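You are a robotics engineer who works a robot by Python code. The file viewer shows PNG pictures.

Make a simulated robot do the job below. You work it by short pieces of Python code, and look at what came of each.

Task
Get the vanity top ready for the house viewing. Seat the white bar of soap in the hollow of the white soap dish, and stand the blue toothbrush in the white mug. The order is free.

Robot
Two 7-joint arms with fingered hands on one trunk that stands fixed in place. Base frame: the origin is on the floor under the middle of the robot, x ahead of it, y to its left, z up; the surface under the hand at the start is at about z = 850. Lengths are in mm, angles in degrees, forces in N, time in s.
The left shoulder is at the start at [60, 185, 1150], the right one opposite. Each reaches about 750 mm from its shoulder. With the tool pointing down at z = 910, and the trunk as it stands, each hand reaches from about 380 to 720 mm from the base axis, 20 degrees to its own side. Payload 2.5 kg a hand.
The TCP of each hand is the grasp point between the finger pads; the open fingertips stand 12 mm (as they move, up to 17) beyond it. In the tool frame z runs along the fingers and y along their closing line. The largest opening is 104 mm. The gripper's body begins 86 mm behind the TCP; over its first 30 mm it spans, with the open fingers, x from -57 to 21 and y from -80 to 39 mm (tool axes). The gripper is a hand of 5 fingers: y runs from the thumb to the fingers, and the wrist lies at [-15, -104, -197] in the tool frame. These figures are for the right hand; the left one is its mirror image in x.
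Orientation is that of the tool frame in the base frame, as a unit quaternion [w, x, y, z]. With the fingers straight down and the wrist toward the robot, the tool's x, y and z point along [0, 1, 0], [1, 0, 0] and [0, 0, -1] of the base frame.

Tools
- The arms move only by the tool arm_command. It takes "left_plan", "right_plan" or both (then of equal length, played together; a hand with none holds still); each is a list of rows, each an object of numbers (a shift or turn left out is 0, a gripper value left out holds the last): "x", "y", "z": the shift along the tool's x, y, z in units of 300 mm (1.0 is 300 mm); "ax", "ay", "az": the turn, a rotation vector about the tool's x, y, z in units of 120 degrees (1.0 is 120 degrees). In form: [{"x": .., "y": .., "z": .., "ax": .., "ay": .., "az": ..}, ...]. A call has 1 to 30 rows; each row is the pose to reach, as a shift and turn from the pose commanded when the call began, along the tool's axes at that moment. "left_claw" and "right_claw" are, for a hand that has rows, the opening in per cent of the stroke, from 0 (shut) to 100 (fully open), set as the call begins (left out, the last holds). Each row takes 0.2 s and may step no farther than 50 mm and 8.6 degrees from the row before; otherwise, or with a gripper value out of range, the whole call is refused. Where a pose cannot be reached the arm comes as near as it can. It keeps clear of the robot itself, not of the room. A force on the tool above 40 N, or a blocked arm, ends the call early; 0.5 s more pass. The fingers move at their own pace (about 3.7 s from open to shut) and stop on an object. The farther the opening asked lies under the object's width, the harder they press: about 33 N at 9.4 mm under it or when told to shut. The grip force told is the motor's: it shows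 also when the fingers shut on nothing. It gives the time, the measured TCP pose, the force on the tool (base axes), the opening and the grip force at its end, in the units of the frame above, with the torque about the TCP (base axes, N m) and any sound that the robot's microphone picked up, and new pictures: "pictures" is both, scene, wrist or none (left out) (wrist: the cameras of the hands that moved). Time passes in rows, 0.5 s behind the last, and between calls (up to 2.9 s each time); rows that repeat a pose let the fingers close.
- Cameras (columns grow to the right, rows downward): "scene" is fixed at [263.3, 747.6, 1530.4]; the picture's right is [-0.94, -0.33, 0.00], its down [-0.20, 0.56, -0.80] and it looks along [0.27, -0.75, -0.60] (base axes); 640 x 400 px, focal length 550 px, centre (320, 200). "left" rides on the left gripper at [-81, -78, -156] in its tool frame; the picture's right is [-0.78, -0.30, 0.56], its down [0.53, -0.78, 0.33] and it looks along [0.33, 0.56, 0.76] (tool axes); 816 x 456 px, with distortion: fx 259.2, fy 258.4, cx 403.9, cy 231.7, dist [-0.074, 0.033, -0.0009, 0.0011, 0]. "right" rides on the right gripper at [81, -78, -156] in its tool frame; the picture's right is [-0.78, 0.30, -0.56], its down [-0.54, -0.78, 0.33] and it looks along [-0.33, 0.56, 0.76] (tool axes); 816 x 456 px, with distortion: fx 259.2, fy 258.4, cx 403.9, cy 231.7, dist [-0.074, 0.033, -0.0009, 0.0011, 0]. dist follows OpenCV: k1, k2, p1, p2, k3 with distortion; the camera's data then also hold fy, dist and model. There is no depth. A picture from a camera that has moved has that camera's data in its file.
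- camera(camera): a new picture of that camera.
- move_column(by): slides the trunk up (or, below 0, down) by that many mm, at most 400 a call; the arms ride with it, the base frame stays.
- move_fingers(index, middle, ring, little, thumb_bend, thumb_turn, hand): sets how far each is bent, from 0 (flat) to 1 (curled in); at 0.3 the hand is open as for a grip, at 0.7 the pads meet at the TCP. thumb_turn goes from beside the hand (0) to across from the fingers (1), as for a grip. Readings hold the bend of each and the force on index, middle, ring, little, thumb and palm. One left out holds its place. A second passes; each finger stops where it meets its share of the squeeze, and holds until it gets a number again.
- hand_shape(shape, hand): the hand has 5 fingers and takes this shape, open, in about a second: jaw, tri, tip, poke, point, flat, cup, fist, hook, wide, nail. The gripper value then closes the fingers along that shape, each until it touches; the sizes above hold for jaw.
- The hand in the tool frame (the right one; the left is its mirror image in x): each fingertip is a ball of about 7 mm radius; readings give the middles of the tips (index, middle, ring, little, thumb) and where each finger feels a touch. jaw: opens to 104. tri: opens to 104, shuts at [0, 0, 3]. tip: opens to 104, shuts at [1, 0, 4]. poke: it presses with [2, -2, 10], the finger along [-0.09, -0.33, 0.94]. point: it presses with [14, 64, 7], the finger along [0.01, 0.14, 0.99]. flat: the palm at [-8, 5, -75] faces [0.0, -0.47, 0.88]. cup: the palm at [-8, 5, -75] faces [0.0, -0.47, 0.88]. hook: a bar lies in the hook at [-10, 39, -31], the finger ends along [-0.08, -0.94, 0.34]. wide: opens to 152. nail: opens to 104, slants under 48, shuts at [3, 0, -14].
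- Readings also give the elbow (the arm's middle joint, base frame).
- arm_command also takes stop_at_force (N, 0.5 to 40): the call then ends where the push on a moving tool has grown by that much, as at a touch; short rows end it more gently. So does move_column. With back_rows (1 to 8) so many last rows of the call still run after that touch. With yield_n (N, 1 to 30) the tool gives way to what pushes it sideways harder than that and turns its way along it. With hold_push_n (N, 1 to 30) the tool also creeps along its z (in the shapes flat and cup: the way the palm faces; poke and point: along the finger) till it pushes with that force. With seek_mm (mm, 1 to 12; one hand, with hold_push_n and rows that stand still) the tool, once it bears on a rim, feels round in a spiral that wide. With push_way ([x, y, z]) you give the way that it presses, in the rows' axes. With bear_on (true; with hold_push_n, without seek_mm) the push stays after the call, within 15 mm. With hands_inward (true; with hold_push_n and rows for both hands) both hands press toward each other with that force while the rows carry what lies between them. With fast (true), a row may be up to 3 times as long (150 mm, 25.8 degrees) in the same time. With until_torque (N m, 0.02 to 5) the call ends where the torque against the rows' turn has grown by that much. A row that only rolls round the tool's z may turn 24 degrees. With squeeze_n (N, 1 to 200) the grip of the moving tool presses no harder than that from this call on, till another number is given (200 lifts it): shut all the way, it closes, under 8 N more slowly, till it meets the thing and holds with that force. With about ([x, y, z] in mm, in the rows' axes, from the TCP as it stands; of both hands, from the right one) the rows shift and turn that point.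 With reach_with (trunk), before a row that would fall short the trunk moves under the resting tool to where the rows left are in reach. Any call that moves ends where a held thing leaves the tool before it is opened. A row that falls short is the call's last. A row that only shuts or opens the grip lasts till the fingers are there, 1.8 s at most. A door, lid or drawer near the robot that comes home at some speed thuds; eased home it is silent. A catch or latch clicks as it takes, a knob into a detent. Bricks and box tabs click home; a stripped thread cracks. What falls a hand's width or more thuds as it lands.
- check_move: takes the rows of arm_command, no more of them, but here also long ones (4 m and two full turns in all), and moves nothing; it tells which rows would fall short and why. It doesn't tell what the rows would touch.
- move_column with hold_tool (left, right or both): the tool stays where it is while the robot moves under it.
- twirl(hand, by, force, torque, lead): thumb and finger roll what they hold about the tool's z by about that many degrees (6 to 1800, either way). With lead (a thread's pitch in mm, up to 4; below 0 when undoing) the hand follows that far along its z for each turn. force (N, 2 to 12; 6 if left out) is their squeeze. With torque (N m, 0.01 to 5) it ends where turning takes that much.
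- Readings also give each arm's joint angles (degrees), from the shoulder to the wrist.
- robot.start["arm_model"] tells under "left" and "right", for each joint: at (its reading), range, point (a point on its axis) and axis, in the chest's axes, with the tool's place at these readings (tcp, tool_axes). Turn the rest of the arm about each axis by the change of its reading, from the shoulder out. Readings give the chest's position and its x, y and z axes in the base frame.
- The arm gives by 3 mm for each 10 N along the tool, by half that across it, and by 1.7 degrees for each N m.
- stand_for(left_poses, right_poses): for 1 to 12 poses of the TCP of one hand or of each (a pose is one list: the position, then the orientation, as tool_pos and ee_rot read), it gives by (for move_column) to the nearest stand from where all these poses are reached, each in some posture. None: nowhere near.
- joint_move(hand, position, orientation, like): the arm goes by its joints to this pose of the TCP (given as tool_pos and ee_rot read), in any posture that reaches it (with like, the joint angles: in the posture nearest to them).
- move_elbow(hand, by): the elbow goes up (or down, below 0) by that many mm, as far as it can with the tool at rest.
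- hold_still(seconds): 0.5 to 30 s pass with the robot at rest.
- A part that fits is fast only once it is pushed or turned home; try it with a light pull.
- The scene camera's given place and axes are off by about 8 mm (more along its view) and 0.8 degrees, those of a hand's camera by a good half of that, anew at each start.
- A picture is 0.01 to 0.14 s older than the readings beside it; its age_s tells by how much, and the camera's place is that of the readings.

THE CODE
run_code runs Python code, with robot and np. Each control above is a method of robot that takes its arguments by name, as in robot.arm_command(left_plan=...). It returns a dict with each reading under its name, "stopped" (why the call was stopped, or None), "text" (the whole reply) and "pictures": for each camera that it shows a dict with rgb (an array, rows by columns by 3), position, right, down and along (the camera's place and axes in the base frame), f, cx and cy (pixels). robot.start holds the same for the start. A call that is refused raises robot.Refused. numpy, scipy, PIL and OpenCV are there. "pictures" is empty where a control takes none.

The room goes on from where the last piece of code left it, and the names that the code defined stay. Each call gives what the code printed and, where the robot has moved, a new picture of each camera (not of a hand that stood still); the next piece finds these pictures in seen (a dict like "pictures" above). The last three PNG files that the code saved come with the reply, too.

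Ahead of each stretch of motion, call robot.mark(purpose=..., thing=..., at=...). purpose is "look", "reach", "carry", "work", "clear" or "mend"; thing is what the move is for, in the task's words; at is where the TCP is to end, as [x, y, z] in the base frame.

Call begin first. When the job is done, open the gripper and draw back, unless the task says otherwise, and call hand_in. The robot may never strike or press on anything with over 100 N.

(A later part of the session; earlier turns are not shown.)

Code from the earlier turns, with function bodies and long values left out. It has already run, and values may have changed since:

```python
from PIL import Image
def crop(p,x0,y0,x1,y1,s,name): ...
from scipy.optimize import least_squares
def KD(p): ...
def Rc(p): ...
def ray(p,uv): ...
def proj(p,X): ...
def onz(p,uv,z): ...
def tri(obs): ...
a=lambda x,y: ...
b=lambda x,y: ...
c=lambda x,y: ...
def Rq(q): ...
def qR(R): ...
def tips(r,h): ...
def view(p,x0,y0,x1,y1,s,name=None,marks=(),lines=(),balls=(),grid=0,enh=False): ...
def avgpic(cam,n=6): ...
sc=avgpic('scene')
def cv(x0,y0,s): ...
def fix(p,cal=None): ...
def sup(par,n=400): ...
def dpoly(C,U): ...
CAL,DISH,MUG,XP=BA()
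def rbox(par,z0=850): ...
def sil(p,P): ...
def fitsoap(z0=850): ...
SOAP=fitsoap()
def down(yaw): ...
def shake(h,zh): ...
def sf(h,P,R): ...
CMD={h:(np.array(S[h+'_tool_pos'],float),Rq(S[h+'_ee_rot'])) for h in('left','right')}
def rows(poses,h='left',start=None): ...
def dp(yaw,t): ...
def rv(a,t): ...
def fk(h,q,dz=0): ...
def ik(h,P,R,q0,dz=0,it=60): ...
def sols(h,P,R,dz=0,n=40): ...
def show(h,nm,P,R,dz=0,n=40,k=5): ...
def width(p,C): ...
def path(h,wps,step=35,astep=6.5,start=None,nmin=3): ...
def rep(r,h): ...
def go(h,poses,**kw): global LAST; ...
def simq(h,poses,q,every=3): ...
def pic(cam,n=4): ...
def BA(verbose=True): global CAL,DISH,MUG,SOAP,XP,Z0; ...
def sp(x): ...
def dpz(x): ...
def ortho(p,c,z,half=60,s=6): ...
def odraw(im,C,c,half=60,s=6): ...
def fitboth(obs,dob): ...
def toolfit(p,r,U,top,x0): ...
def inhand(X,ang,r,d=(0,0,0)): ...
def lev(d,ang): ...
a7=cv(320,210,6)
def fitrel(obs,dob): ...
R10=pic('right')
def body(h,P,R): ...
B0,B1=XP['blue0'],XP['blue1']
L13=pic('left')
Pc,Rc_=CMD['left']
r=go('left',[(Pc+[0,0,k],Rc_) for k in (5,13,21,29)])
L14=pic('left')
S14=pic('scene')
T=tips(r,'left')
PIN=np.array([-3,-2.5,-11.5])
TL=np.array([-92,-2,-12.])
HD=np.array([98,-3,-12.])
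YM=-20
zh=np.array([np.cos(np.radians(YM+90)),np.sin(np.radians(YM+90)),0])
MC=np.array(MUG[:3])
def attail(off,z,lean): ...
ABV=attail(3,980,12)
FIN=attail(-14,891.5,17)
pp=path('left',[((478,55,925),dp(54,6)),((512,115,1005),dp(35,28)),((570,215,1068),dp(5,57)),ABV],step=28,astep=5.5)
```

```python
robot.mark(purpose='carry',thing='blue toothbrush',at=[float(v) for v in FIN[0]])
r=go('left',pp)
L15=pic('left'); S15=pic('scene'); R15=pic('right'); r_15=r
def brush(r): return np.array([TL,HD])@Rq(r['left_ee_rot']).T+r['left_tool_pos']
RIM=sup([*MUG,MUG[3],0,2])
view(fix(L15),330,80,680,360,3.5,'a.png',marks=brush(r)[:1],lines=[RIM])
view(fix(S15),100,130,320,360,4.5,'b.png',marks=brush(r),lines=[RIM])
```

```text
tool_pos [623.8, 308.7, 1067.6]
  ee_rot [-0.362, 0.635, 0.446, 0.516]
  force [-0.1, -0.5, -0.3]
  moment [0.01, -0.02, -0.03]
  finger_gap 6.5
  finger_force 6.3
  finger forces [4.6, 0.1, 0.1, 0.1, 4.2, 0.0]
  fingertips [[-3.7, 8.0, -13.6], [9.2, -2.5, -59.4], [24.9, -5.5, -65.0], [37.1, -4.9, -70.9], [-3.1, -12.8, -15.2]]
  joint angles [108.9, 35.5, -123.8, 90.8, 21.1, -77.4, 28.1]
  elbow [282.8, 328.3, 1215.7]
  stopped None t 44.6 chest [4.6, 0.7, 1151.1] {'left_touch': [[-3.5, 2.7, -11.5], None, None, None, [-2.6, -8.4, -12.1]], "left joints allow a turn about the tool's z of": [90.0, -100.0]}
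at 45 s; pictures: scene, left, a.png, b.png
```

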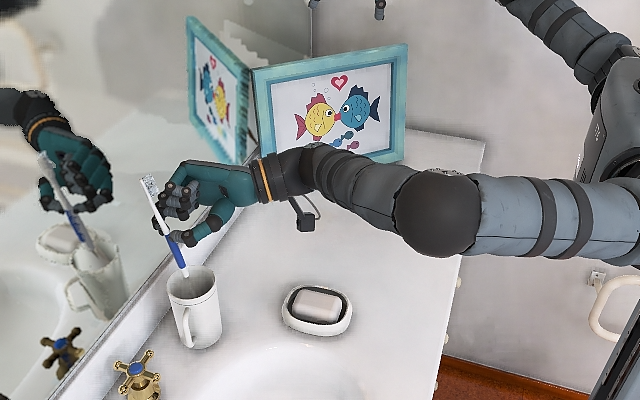

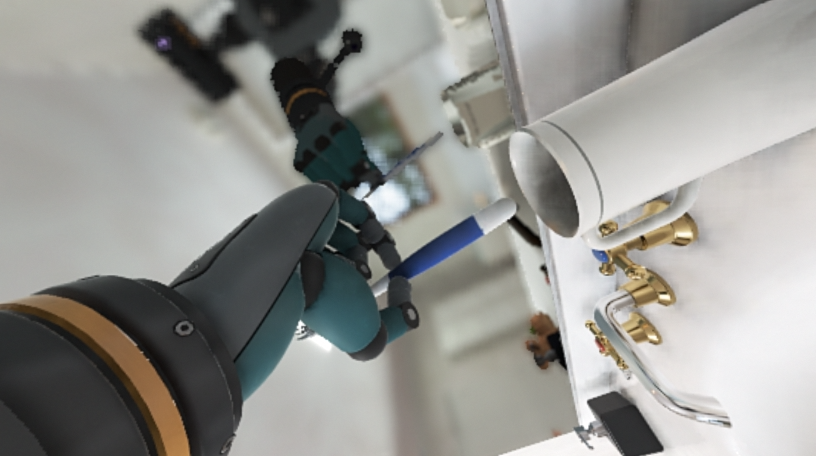

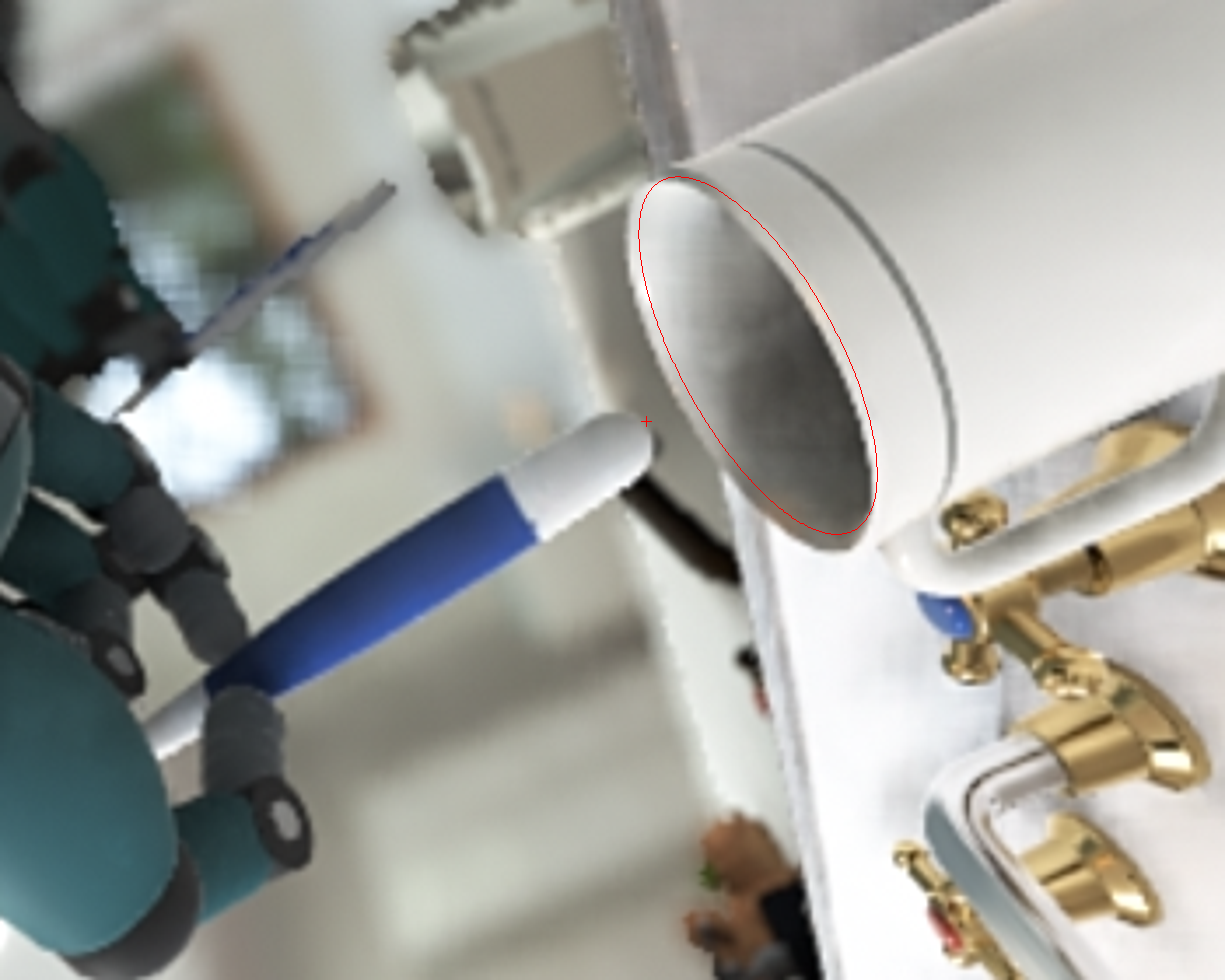

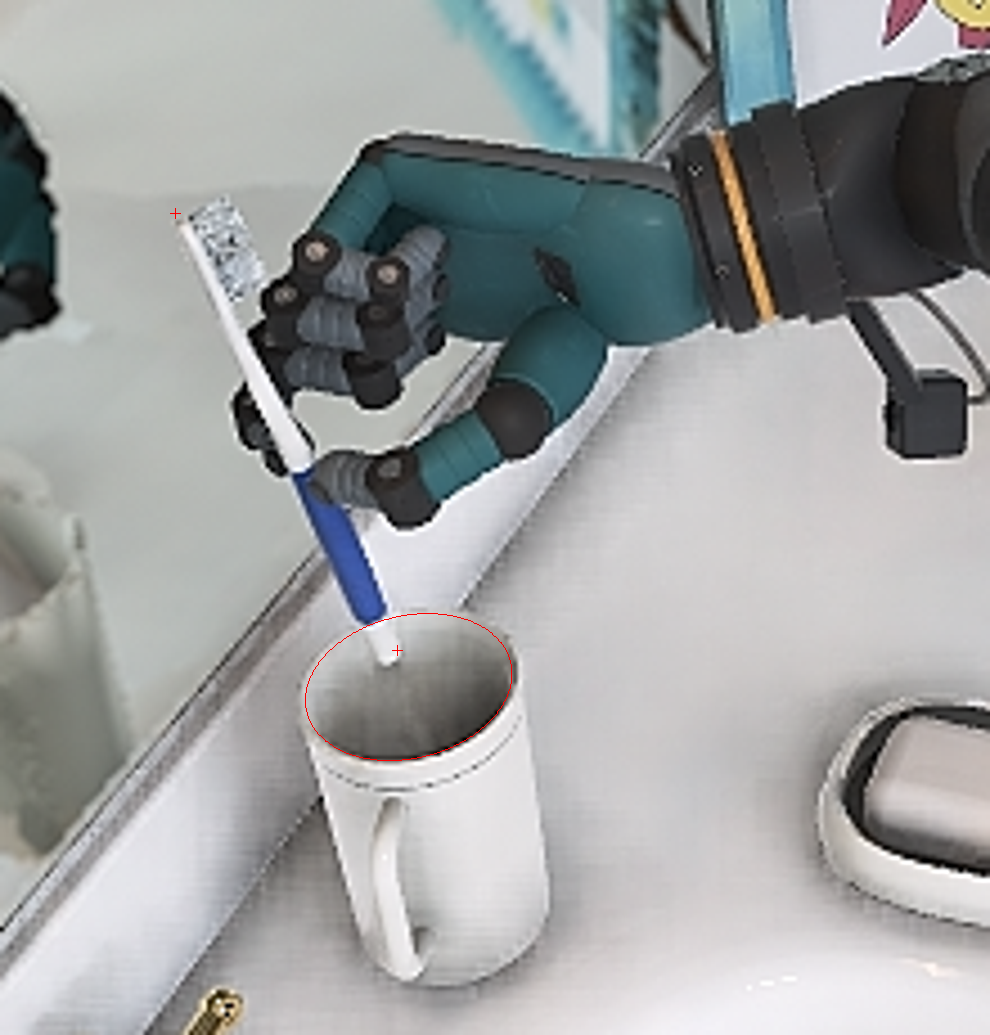

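```python
a15,b15=cv(330,80,3.5),cv(100,130,4.5); Pt,Rt=np.array(r['left_tool_pos']),Rq(r['left_ee_rot'])
for nm,u,v in (('thumb knuckle underside',(286,822),(410,503)),('tail',(648,428),(390,662))):
    X,e=tri([(fix(L15),a15(*u)),(fix(S15),b15(*v))]); Xt=(X-Pt)@Rt; print(nm,Xt,e,'at the end',FIN[0]+FIN[1]@Xt)
    if nm!='tail': KZ=(FIN[0]+FIN[1]@Xt)[2]
FIN=(FIN[0]+[0,0,max(0,969-KZ)]-2*zh,FIN[1]); print(FIN[0])
r=go('left',path('left',[FIN],step=7),stop_at_force=2.5)
L16=pic('left'); S16=pic('scene'); r_16=r
view(fix(L16),300,150,580,380,4,'a.png')
view(fix(S16),110,170,330,360,4.5,'b.png')
```

```text
thumb knuckle underside [ -8.5 -35.  -21.4] [0.7 0.7] at the end [581.  290.7 974.1]
tail [-92.5  -1.9  -8.3] [0.9 0.9] at the end [608.  268.1 890. ]
[621.1 298.4 976. ]
  tool_pos [620.1, 297.4, 974.9]
  ee_rot [-0.341, 0.657, 0.461, 0.49]
  force [-0.5, 0.7, 0.2]
  moment [0.01, 0.02, 0.02]
  finger_gap 6.5
  finger_force 6.0
  finger forces [4.6, 0.1, 0.0, 0.1, 4.2, 0.1]
  fingertips [[-3.7, 8.0, -13.6], [9.2, -2.5, -59.4], [24.9, -5.5, -65.0], [37.1, -4.9, -70.9], [-3.1, -12.8, -15.2]]
  joint angles [97.6, 33.0, -124.3, 87.2, 16.2, -76.4, 38.2]
  elbow [294.5, 320.4, 1172.1]
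  stopped None t 49.0 chest [4.7, 0.6, 1151.6] {'left_touch': [[-3.7, 2.8, -11.9], None, None, None, [-3.0, -8.3, -11.6]], "left joints allow a turn about the tool's z of": [90.0, -90.0]}
at 49 s; pictures: scene, left, a.png, b.png
```

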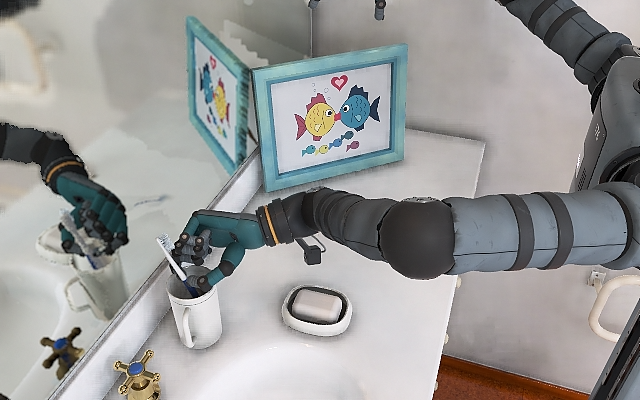

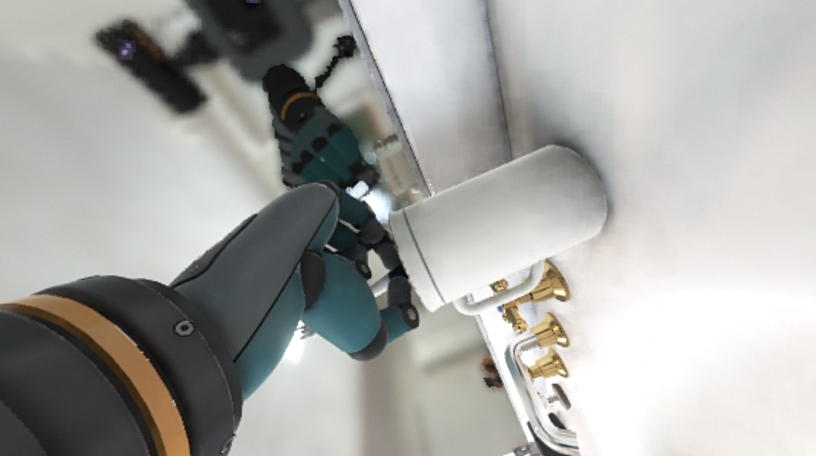

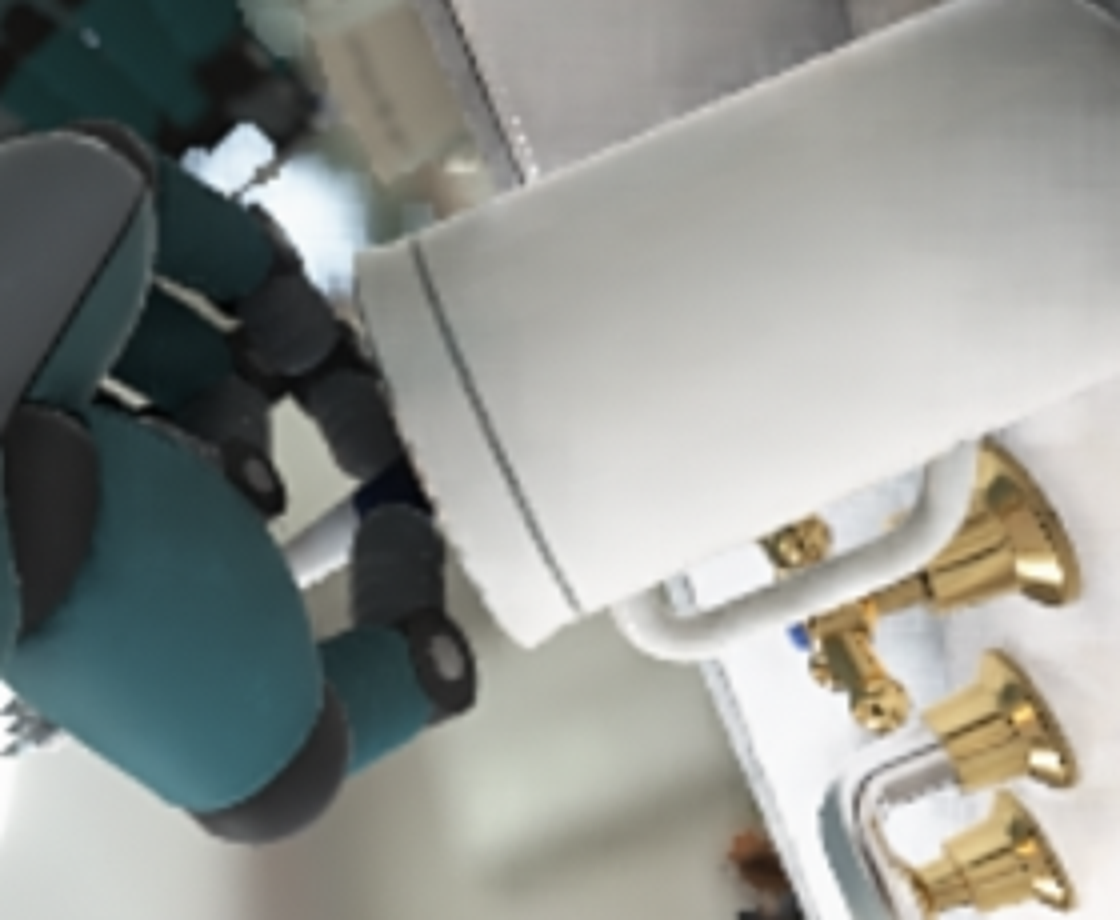

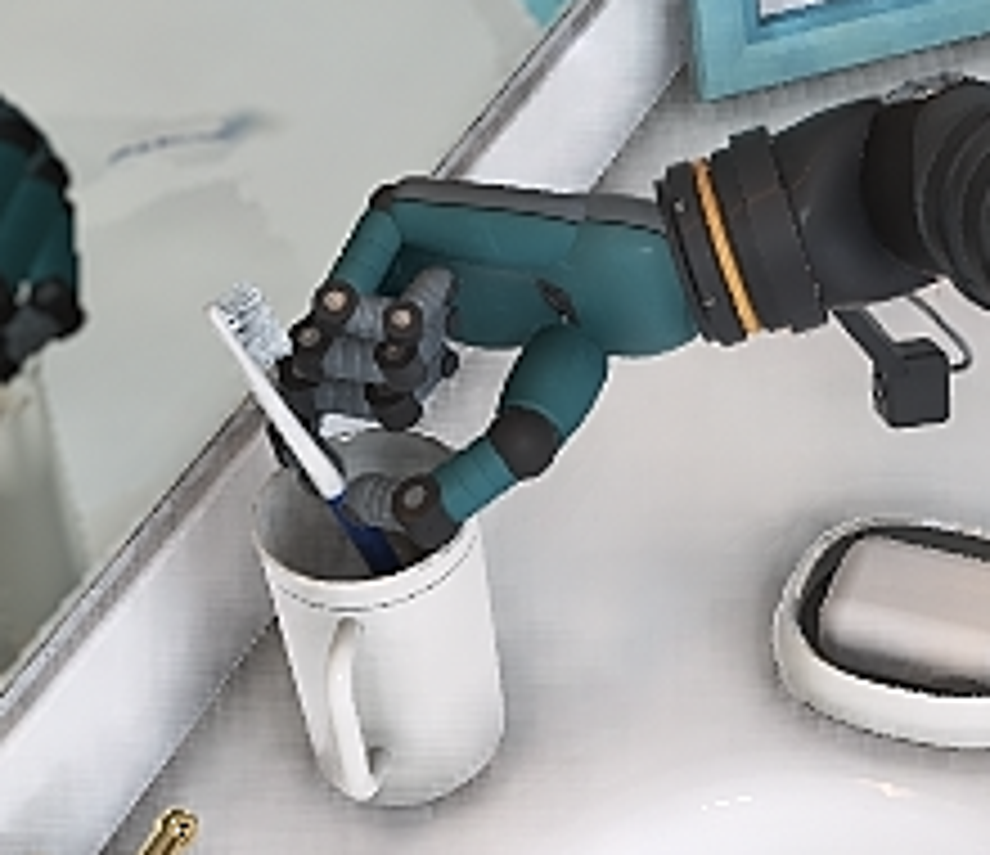

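```python
robot.mark(purpose='clear',thing='blue toothbrush',at=[float(v) for v in CMD['left'][0]])
r=go('left',[CMD['left']],left_claw=26)
L17=pic('left'); S17=pic('scene')
view(fix(L17),300,150,580,380,4,'a.png')
view(fix(S17),110,170,330,360,4.5,'b.png')
```

```text
tool_pos [620.0, 297.3, 975.0]
  ee_rot [-0.341, 0.657, 0.461, 0.49]
  force [-0.8, 0.2, -1.3]
  moment [0.01, -0.04, 0.01]
  finger_gap 27.0
  finger_force 0.2
  finger forces [0.0, 0.1, 0.0, 0.0, 0.1, 0.0]
  fingertips [[-2.0, 21.0, -14.0], [8.7, -3.2, -48.2], [25.0, -5.3, -57.2], [37.0, -7.9, -63.3], [-2.4, -21.6, -14.5]]
  joint angles [97.6, 33.0, -124.3, 87.3, 16.3, -76.4, 38.1]
  elbow [294.5, 320.4, 1172.1]
  stopped None t 50.5 chest [5.3, 0.2, 1152.4] {'left_mean force': [-0.05, -0.06, -0.21], 'right_mean force': [-0.22, -0.11, 0.09], "left joints allow a turn about the tool's z of": [90.0, -90.0]}
at 51 s; pictures: scene, left, a.png, b.png
```

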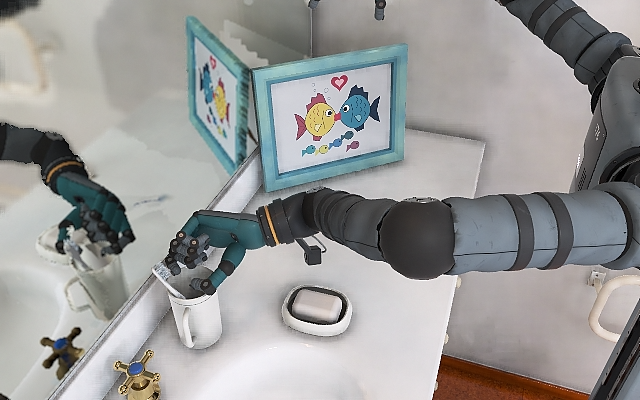

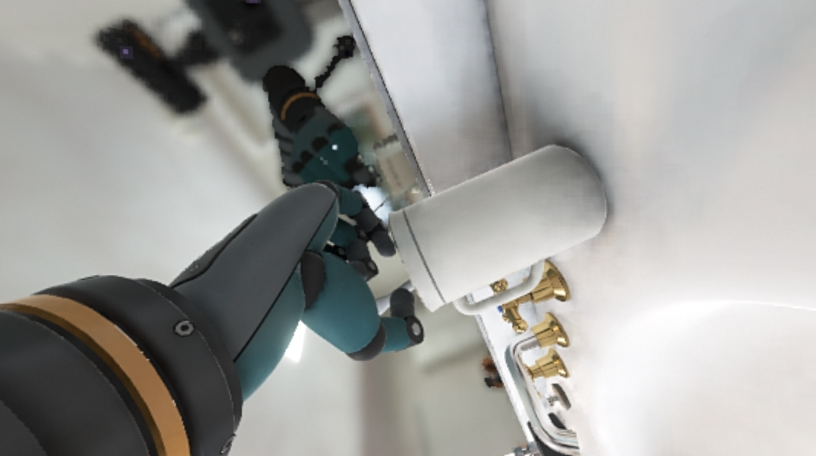

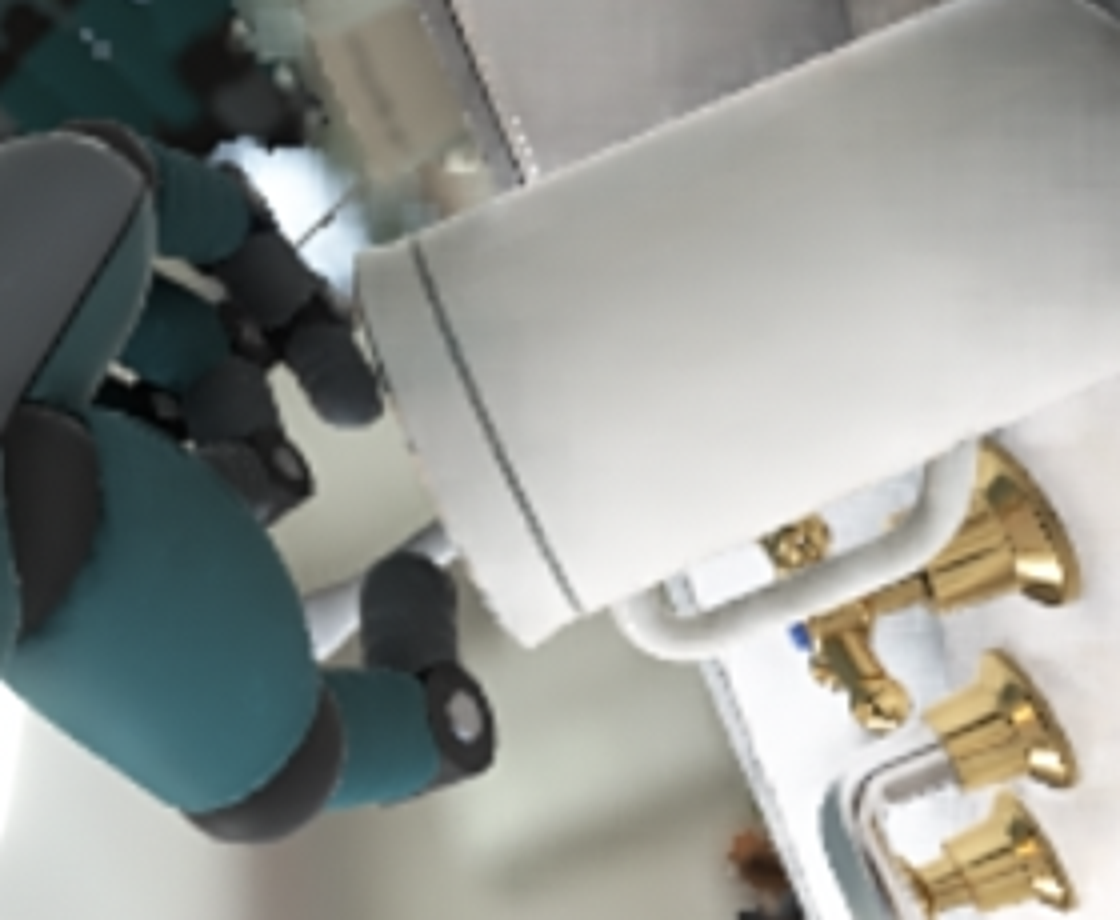

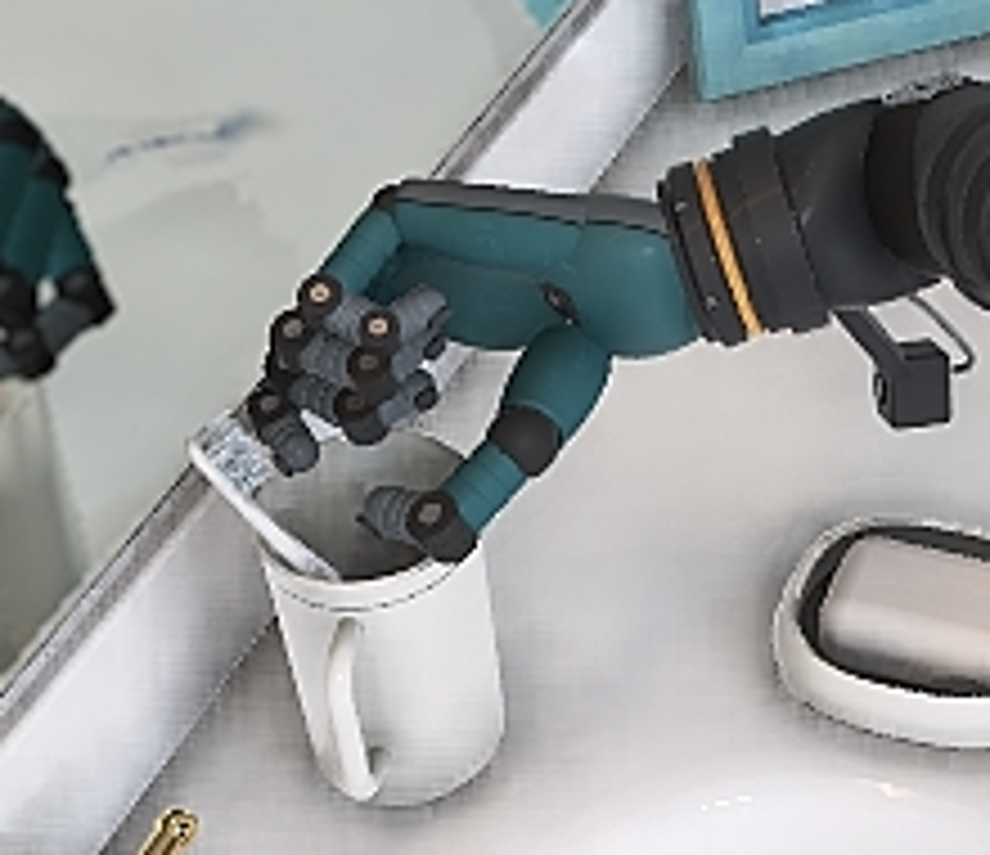

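```python
Pc,Rc_=CMD['left']
pp=path('left',[(Pc-25*zh+[0,0,22],Rc_),((520,190,1100),Rc_)],step=20)
t=robot.check_move(left_plan=rows(pp))['text']; print(len(pp),t)
if 'every row' in t:
    robot.mark(purpose='clear',thing='blue toothbrush',at=[520,190,1100])
    r=go('left',pp,left_claw=100)
    L18=pic('left'); S18=pic('scene'); R18=pic('right')
    view(fix(S18),130,240,370,370,5.5,'a.png',lines=[RIM])
    view(fix(R18),0,0,250,300,4,'b.png')
```

```text
12 every row is in reach
left fingertips at the last pose, as now bent (base frame): [[534.0, 170.0, 1102.0], [500.0, 151.0, 1122.0], [497.0, 148.0, 1140.0], [494.0, 146.0, 1153.0], [494.0, 183.0, 1102.0]]
  tool_pos [518.7, 189.2, 1100.4]
  ee_rot [-0.341, 0.657, 0.461, 0.49]
  force [-0.3, 0.1, 0.6]
  moment [-0.03, 0.03, 0.0]
  finger_gap 98.9
  finger_force 0.1
  finger forces [0.1, 0.0, 0.0, 0.0, 0.0, 0.0]
  fingertips [[0.2, 58.4, 2.1], [9.3, -4.2, -46.7], [24.8, -7.6, -54.6], [35.1, -9.7, -61.7], [0.2, -60.5, 1.8]]
  joint angles [114.0, 26.7, -112.4, 113.5, 35.7, -105.9, 33.7]
  elbow [289.1, 289.6, 1246.4]
  stopped None t 54.1 chest [4.9, -0.2, 1151.9] {"left joints allow a turn about the tool's z of": [130.0, -50.0]}
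at 54 s; pictures: scene, left, a.png, b.png
```

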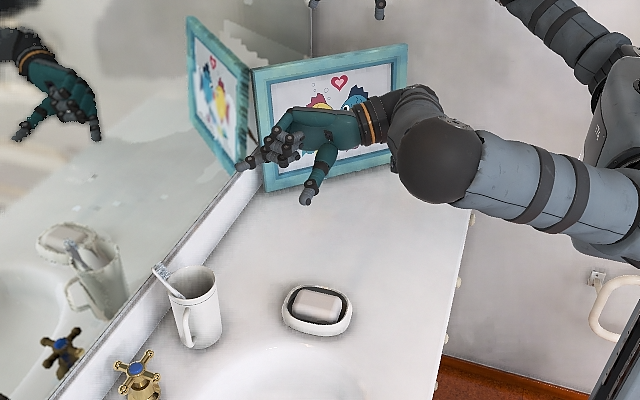

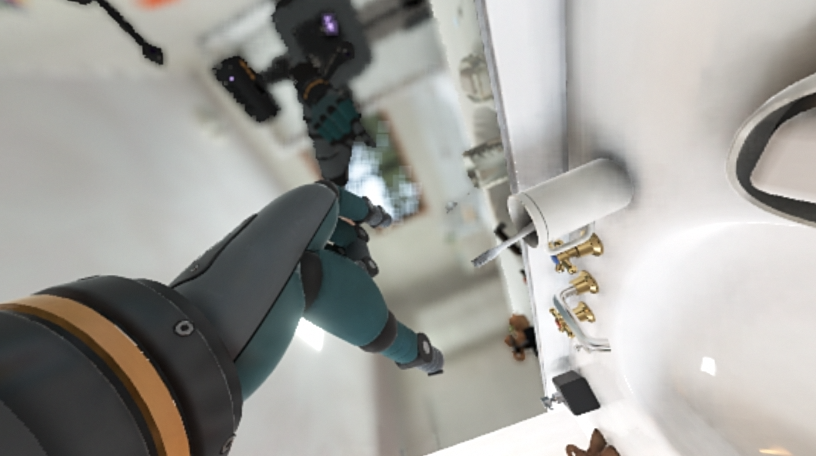

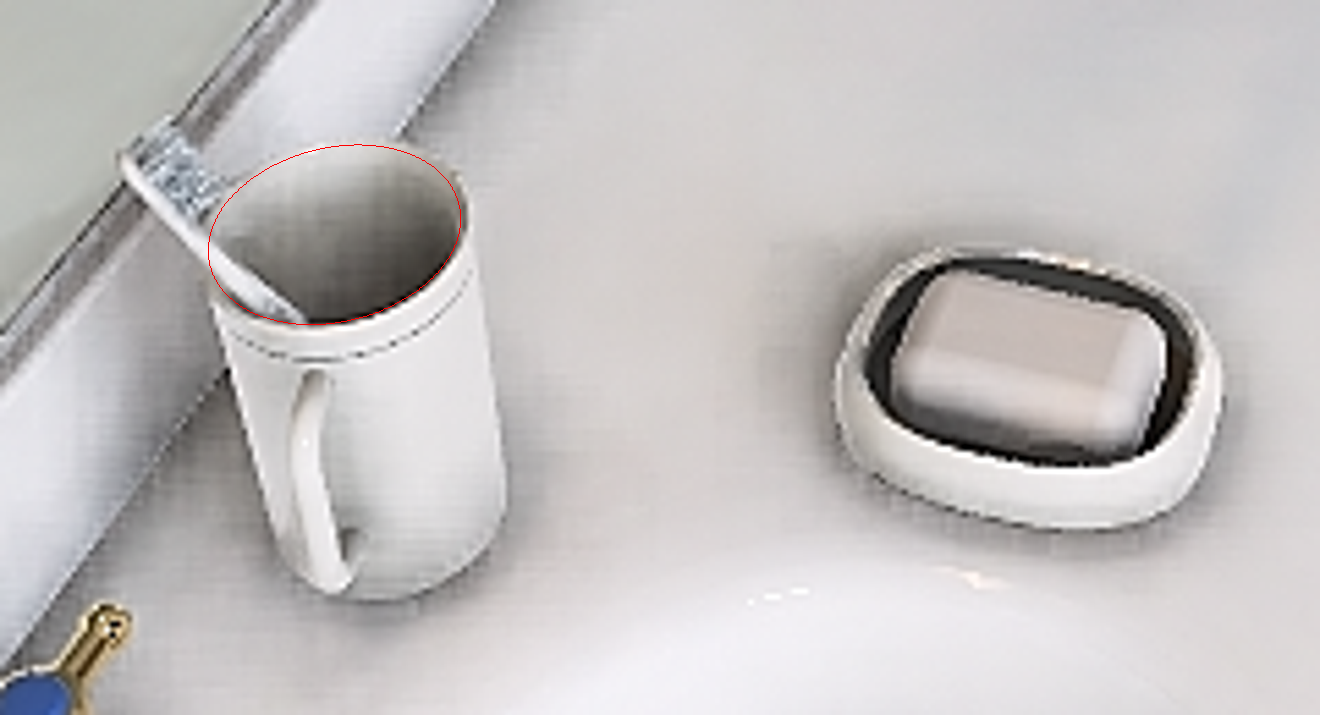

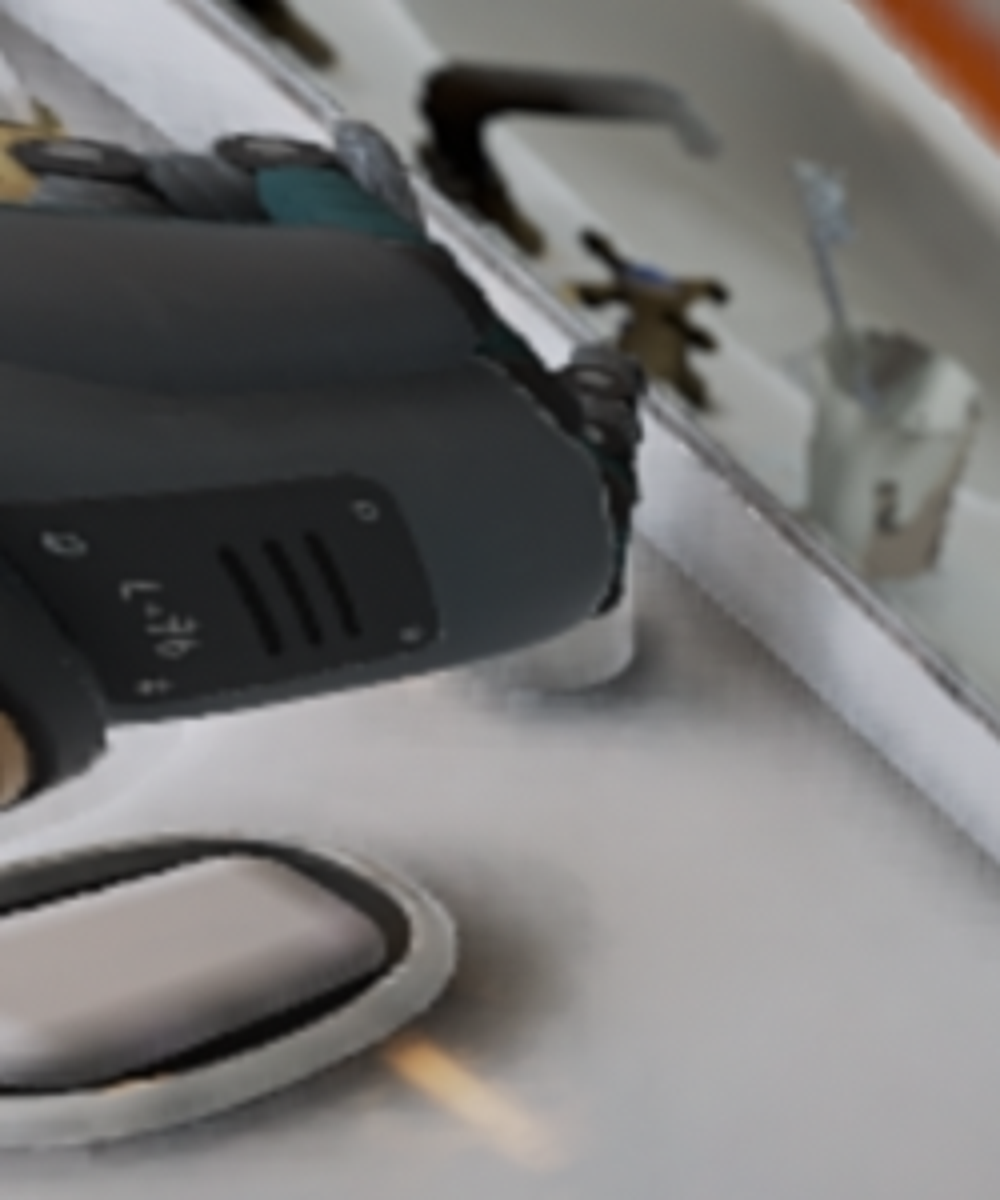

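```python
s18,r18=cv(130,240,5.5),cv(0,0,4)
H,e=tri([(fix(S18),s18(122,160)),(fix(L18),(474,265))]); print('head tip',H,e)
v=H[:2]-MUG[:2]; d=np.linalg.norm(v); lean=np.arctan2(d-29,H[2]-MUG[2]); print('lean',np.degrees(lean),'tail z',H[2]-189*np.cos(lean))
ob=[(S18,[s18(*u) for u in [(960,266),(1050,283),(1140,305),(1166,345),(1150,420),(1115,460),(1010,443),(915,415),(890,360),(915,295)]]),(R18,[r18(*u) for u in [(0,915),(130,878),(240,853),(320,885),(385,935),(350,982),(220,1040),(80,1085)]]),(R10,[a7(*u) for u in [(470,180),(400,220),(310,420),(220,610),(260,695),(380,758),(660,550),(715,350),(690,280),(590,228)]])]
o=least_squares(lambda x:np.concatenate([dpoly(sil(fix(p),sp(x))[0],U) for p,U in ob]),[456,184,871,4,0,0]); print('soap',o.x,'bottom',o.x[2]-SOAP[5]/2)
Image.fromarray(np.clip(np.abs(S18['rgb'].astype(int)-sc['rgb'])*4,0,255).astype(np.uint8)).resize((1280,800)).save('a.png')
```

```text
head tip [ 626.4  330.4 1031. ] [0.6 0.6]
lean 20.384706029871392 tail z 853.8082585477923
soap [455.5 183.9 870.    3.2  -0.5   4.1] bottom 856.095771516216
at 54 s; pictures: a.png
```

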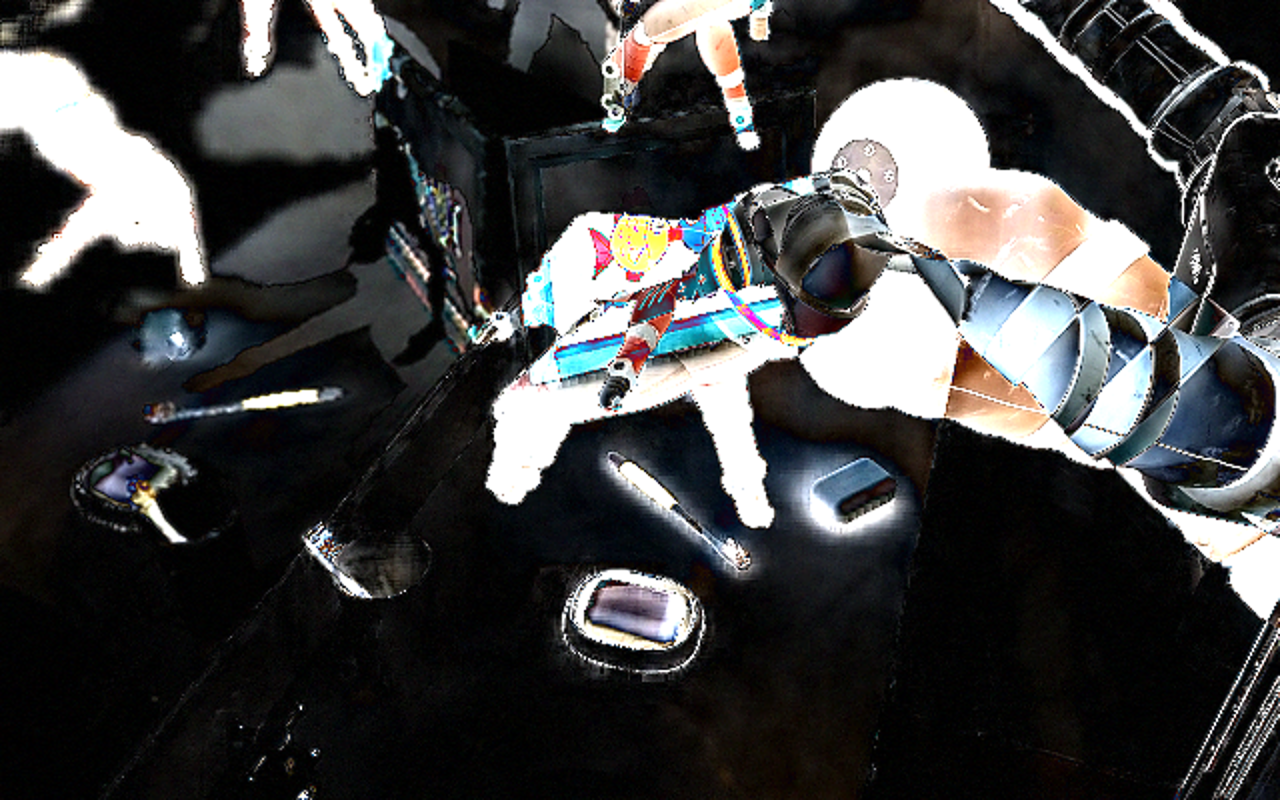

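Request:
hand_in()

```text
Handed in.
```

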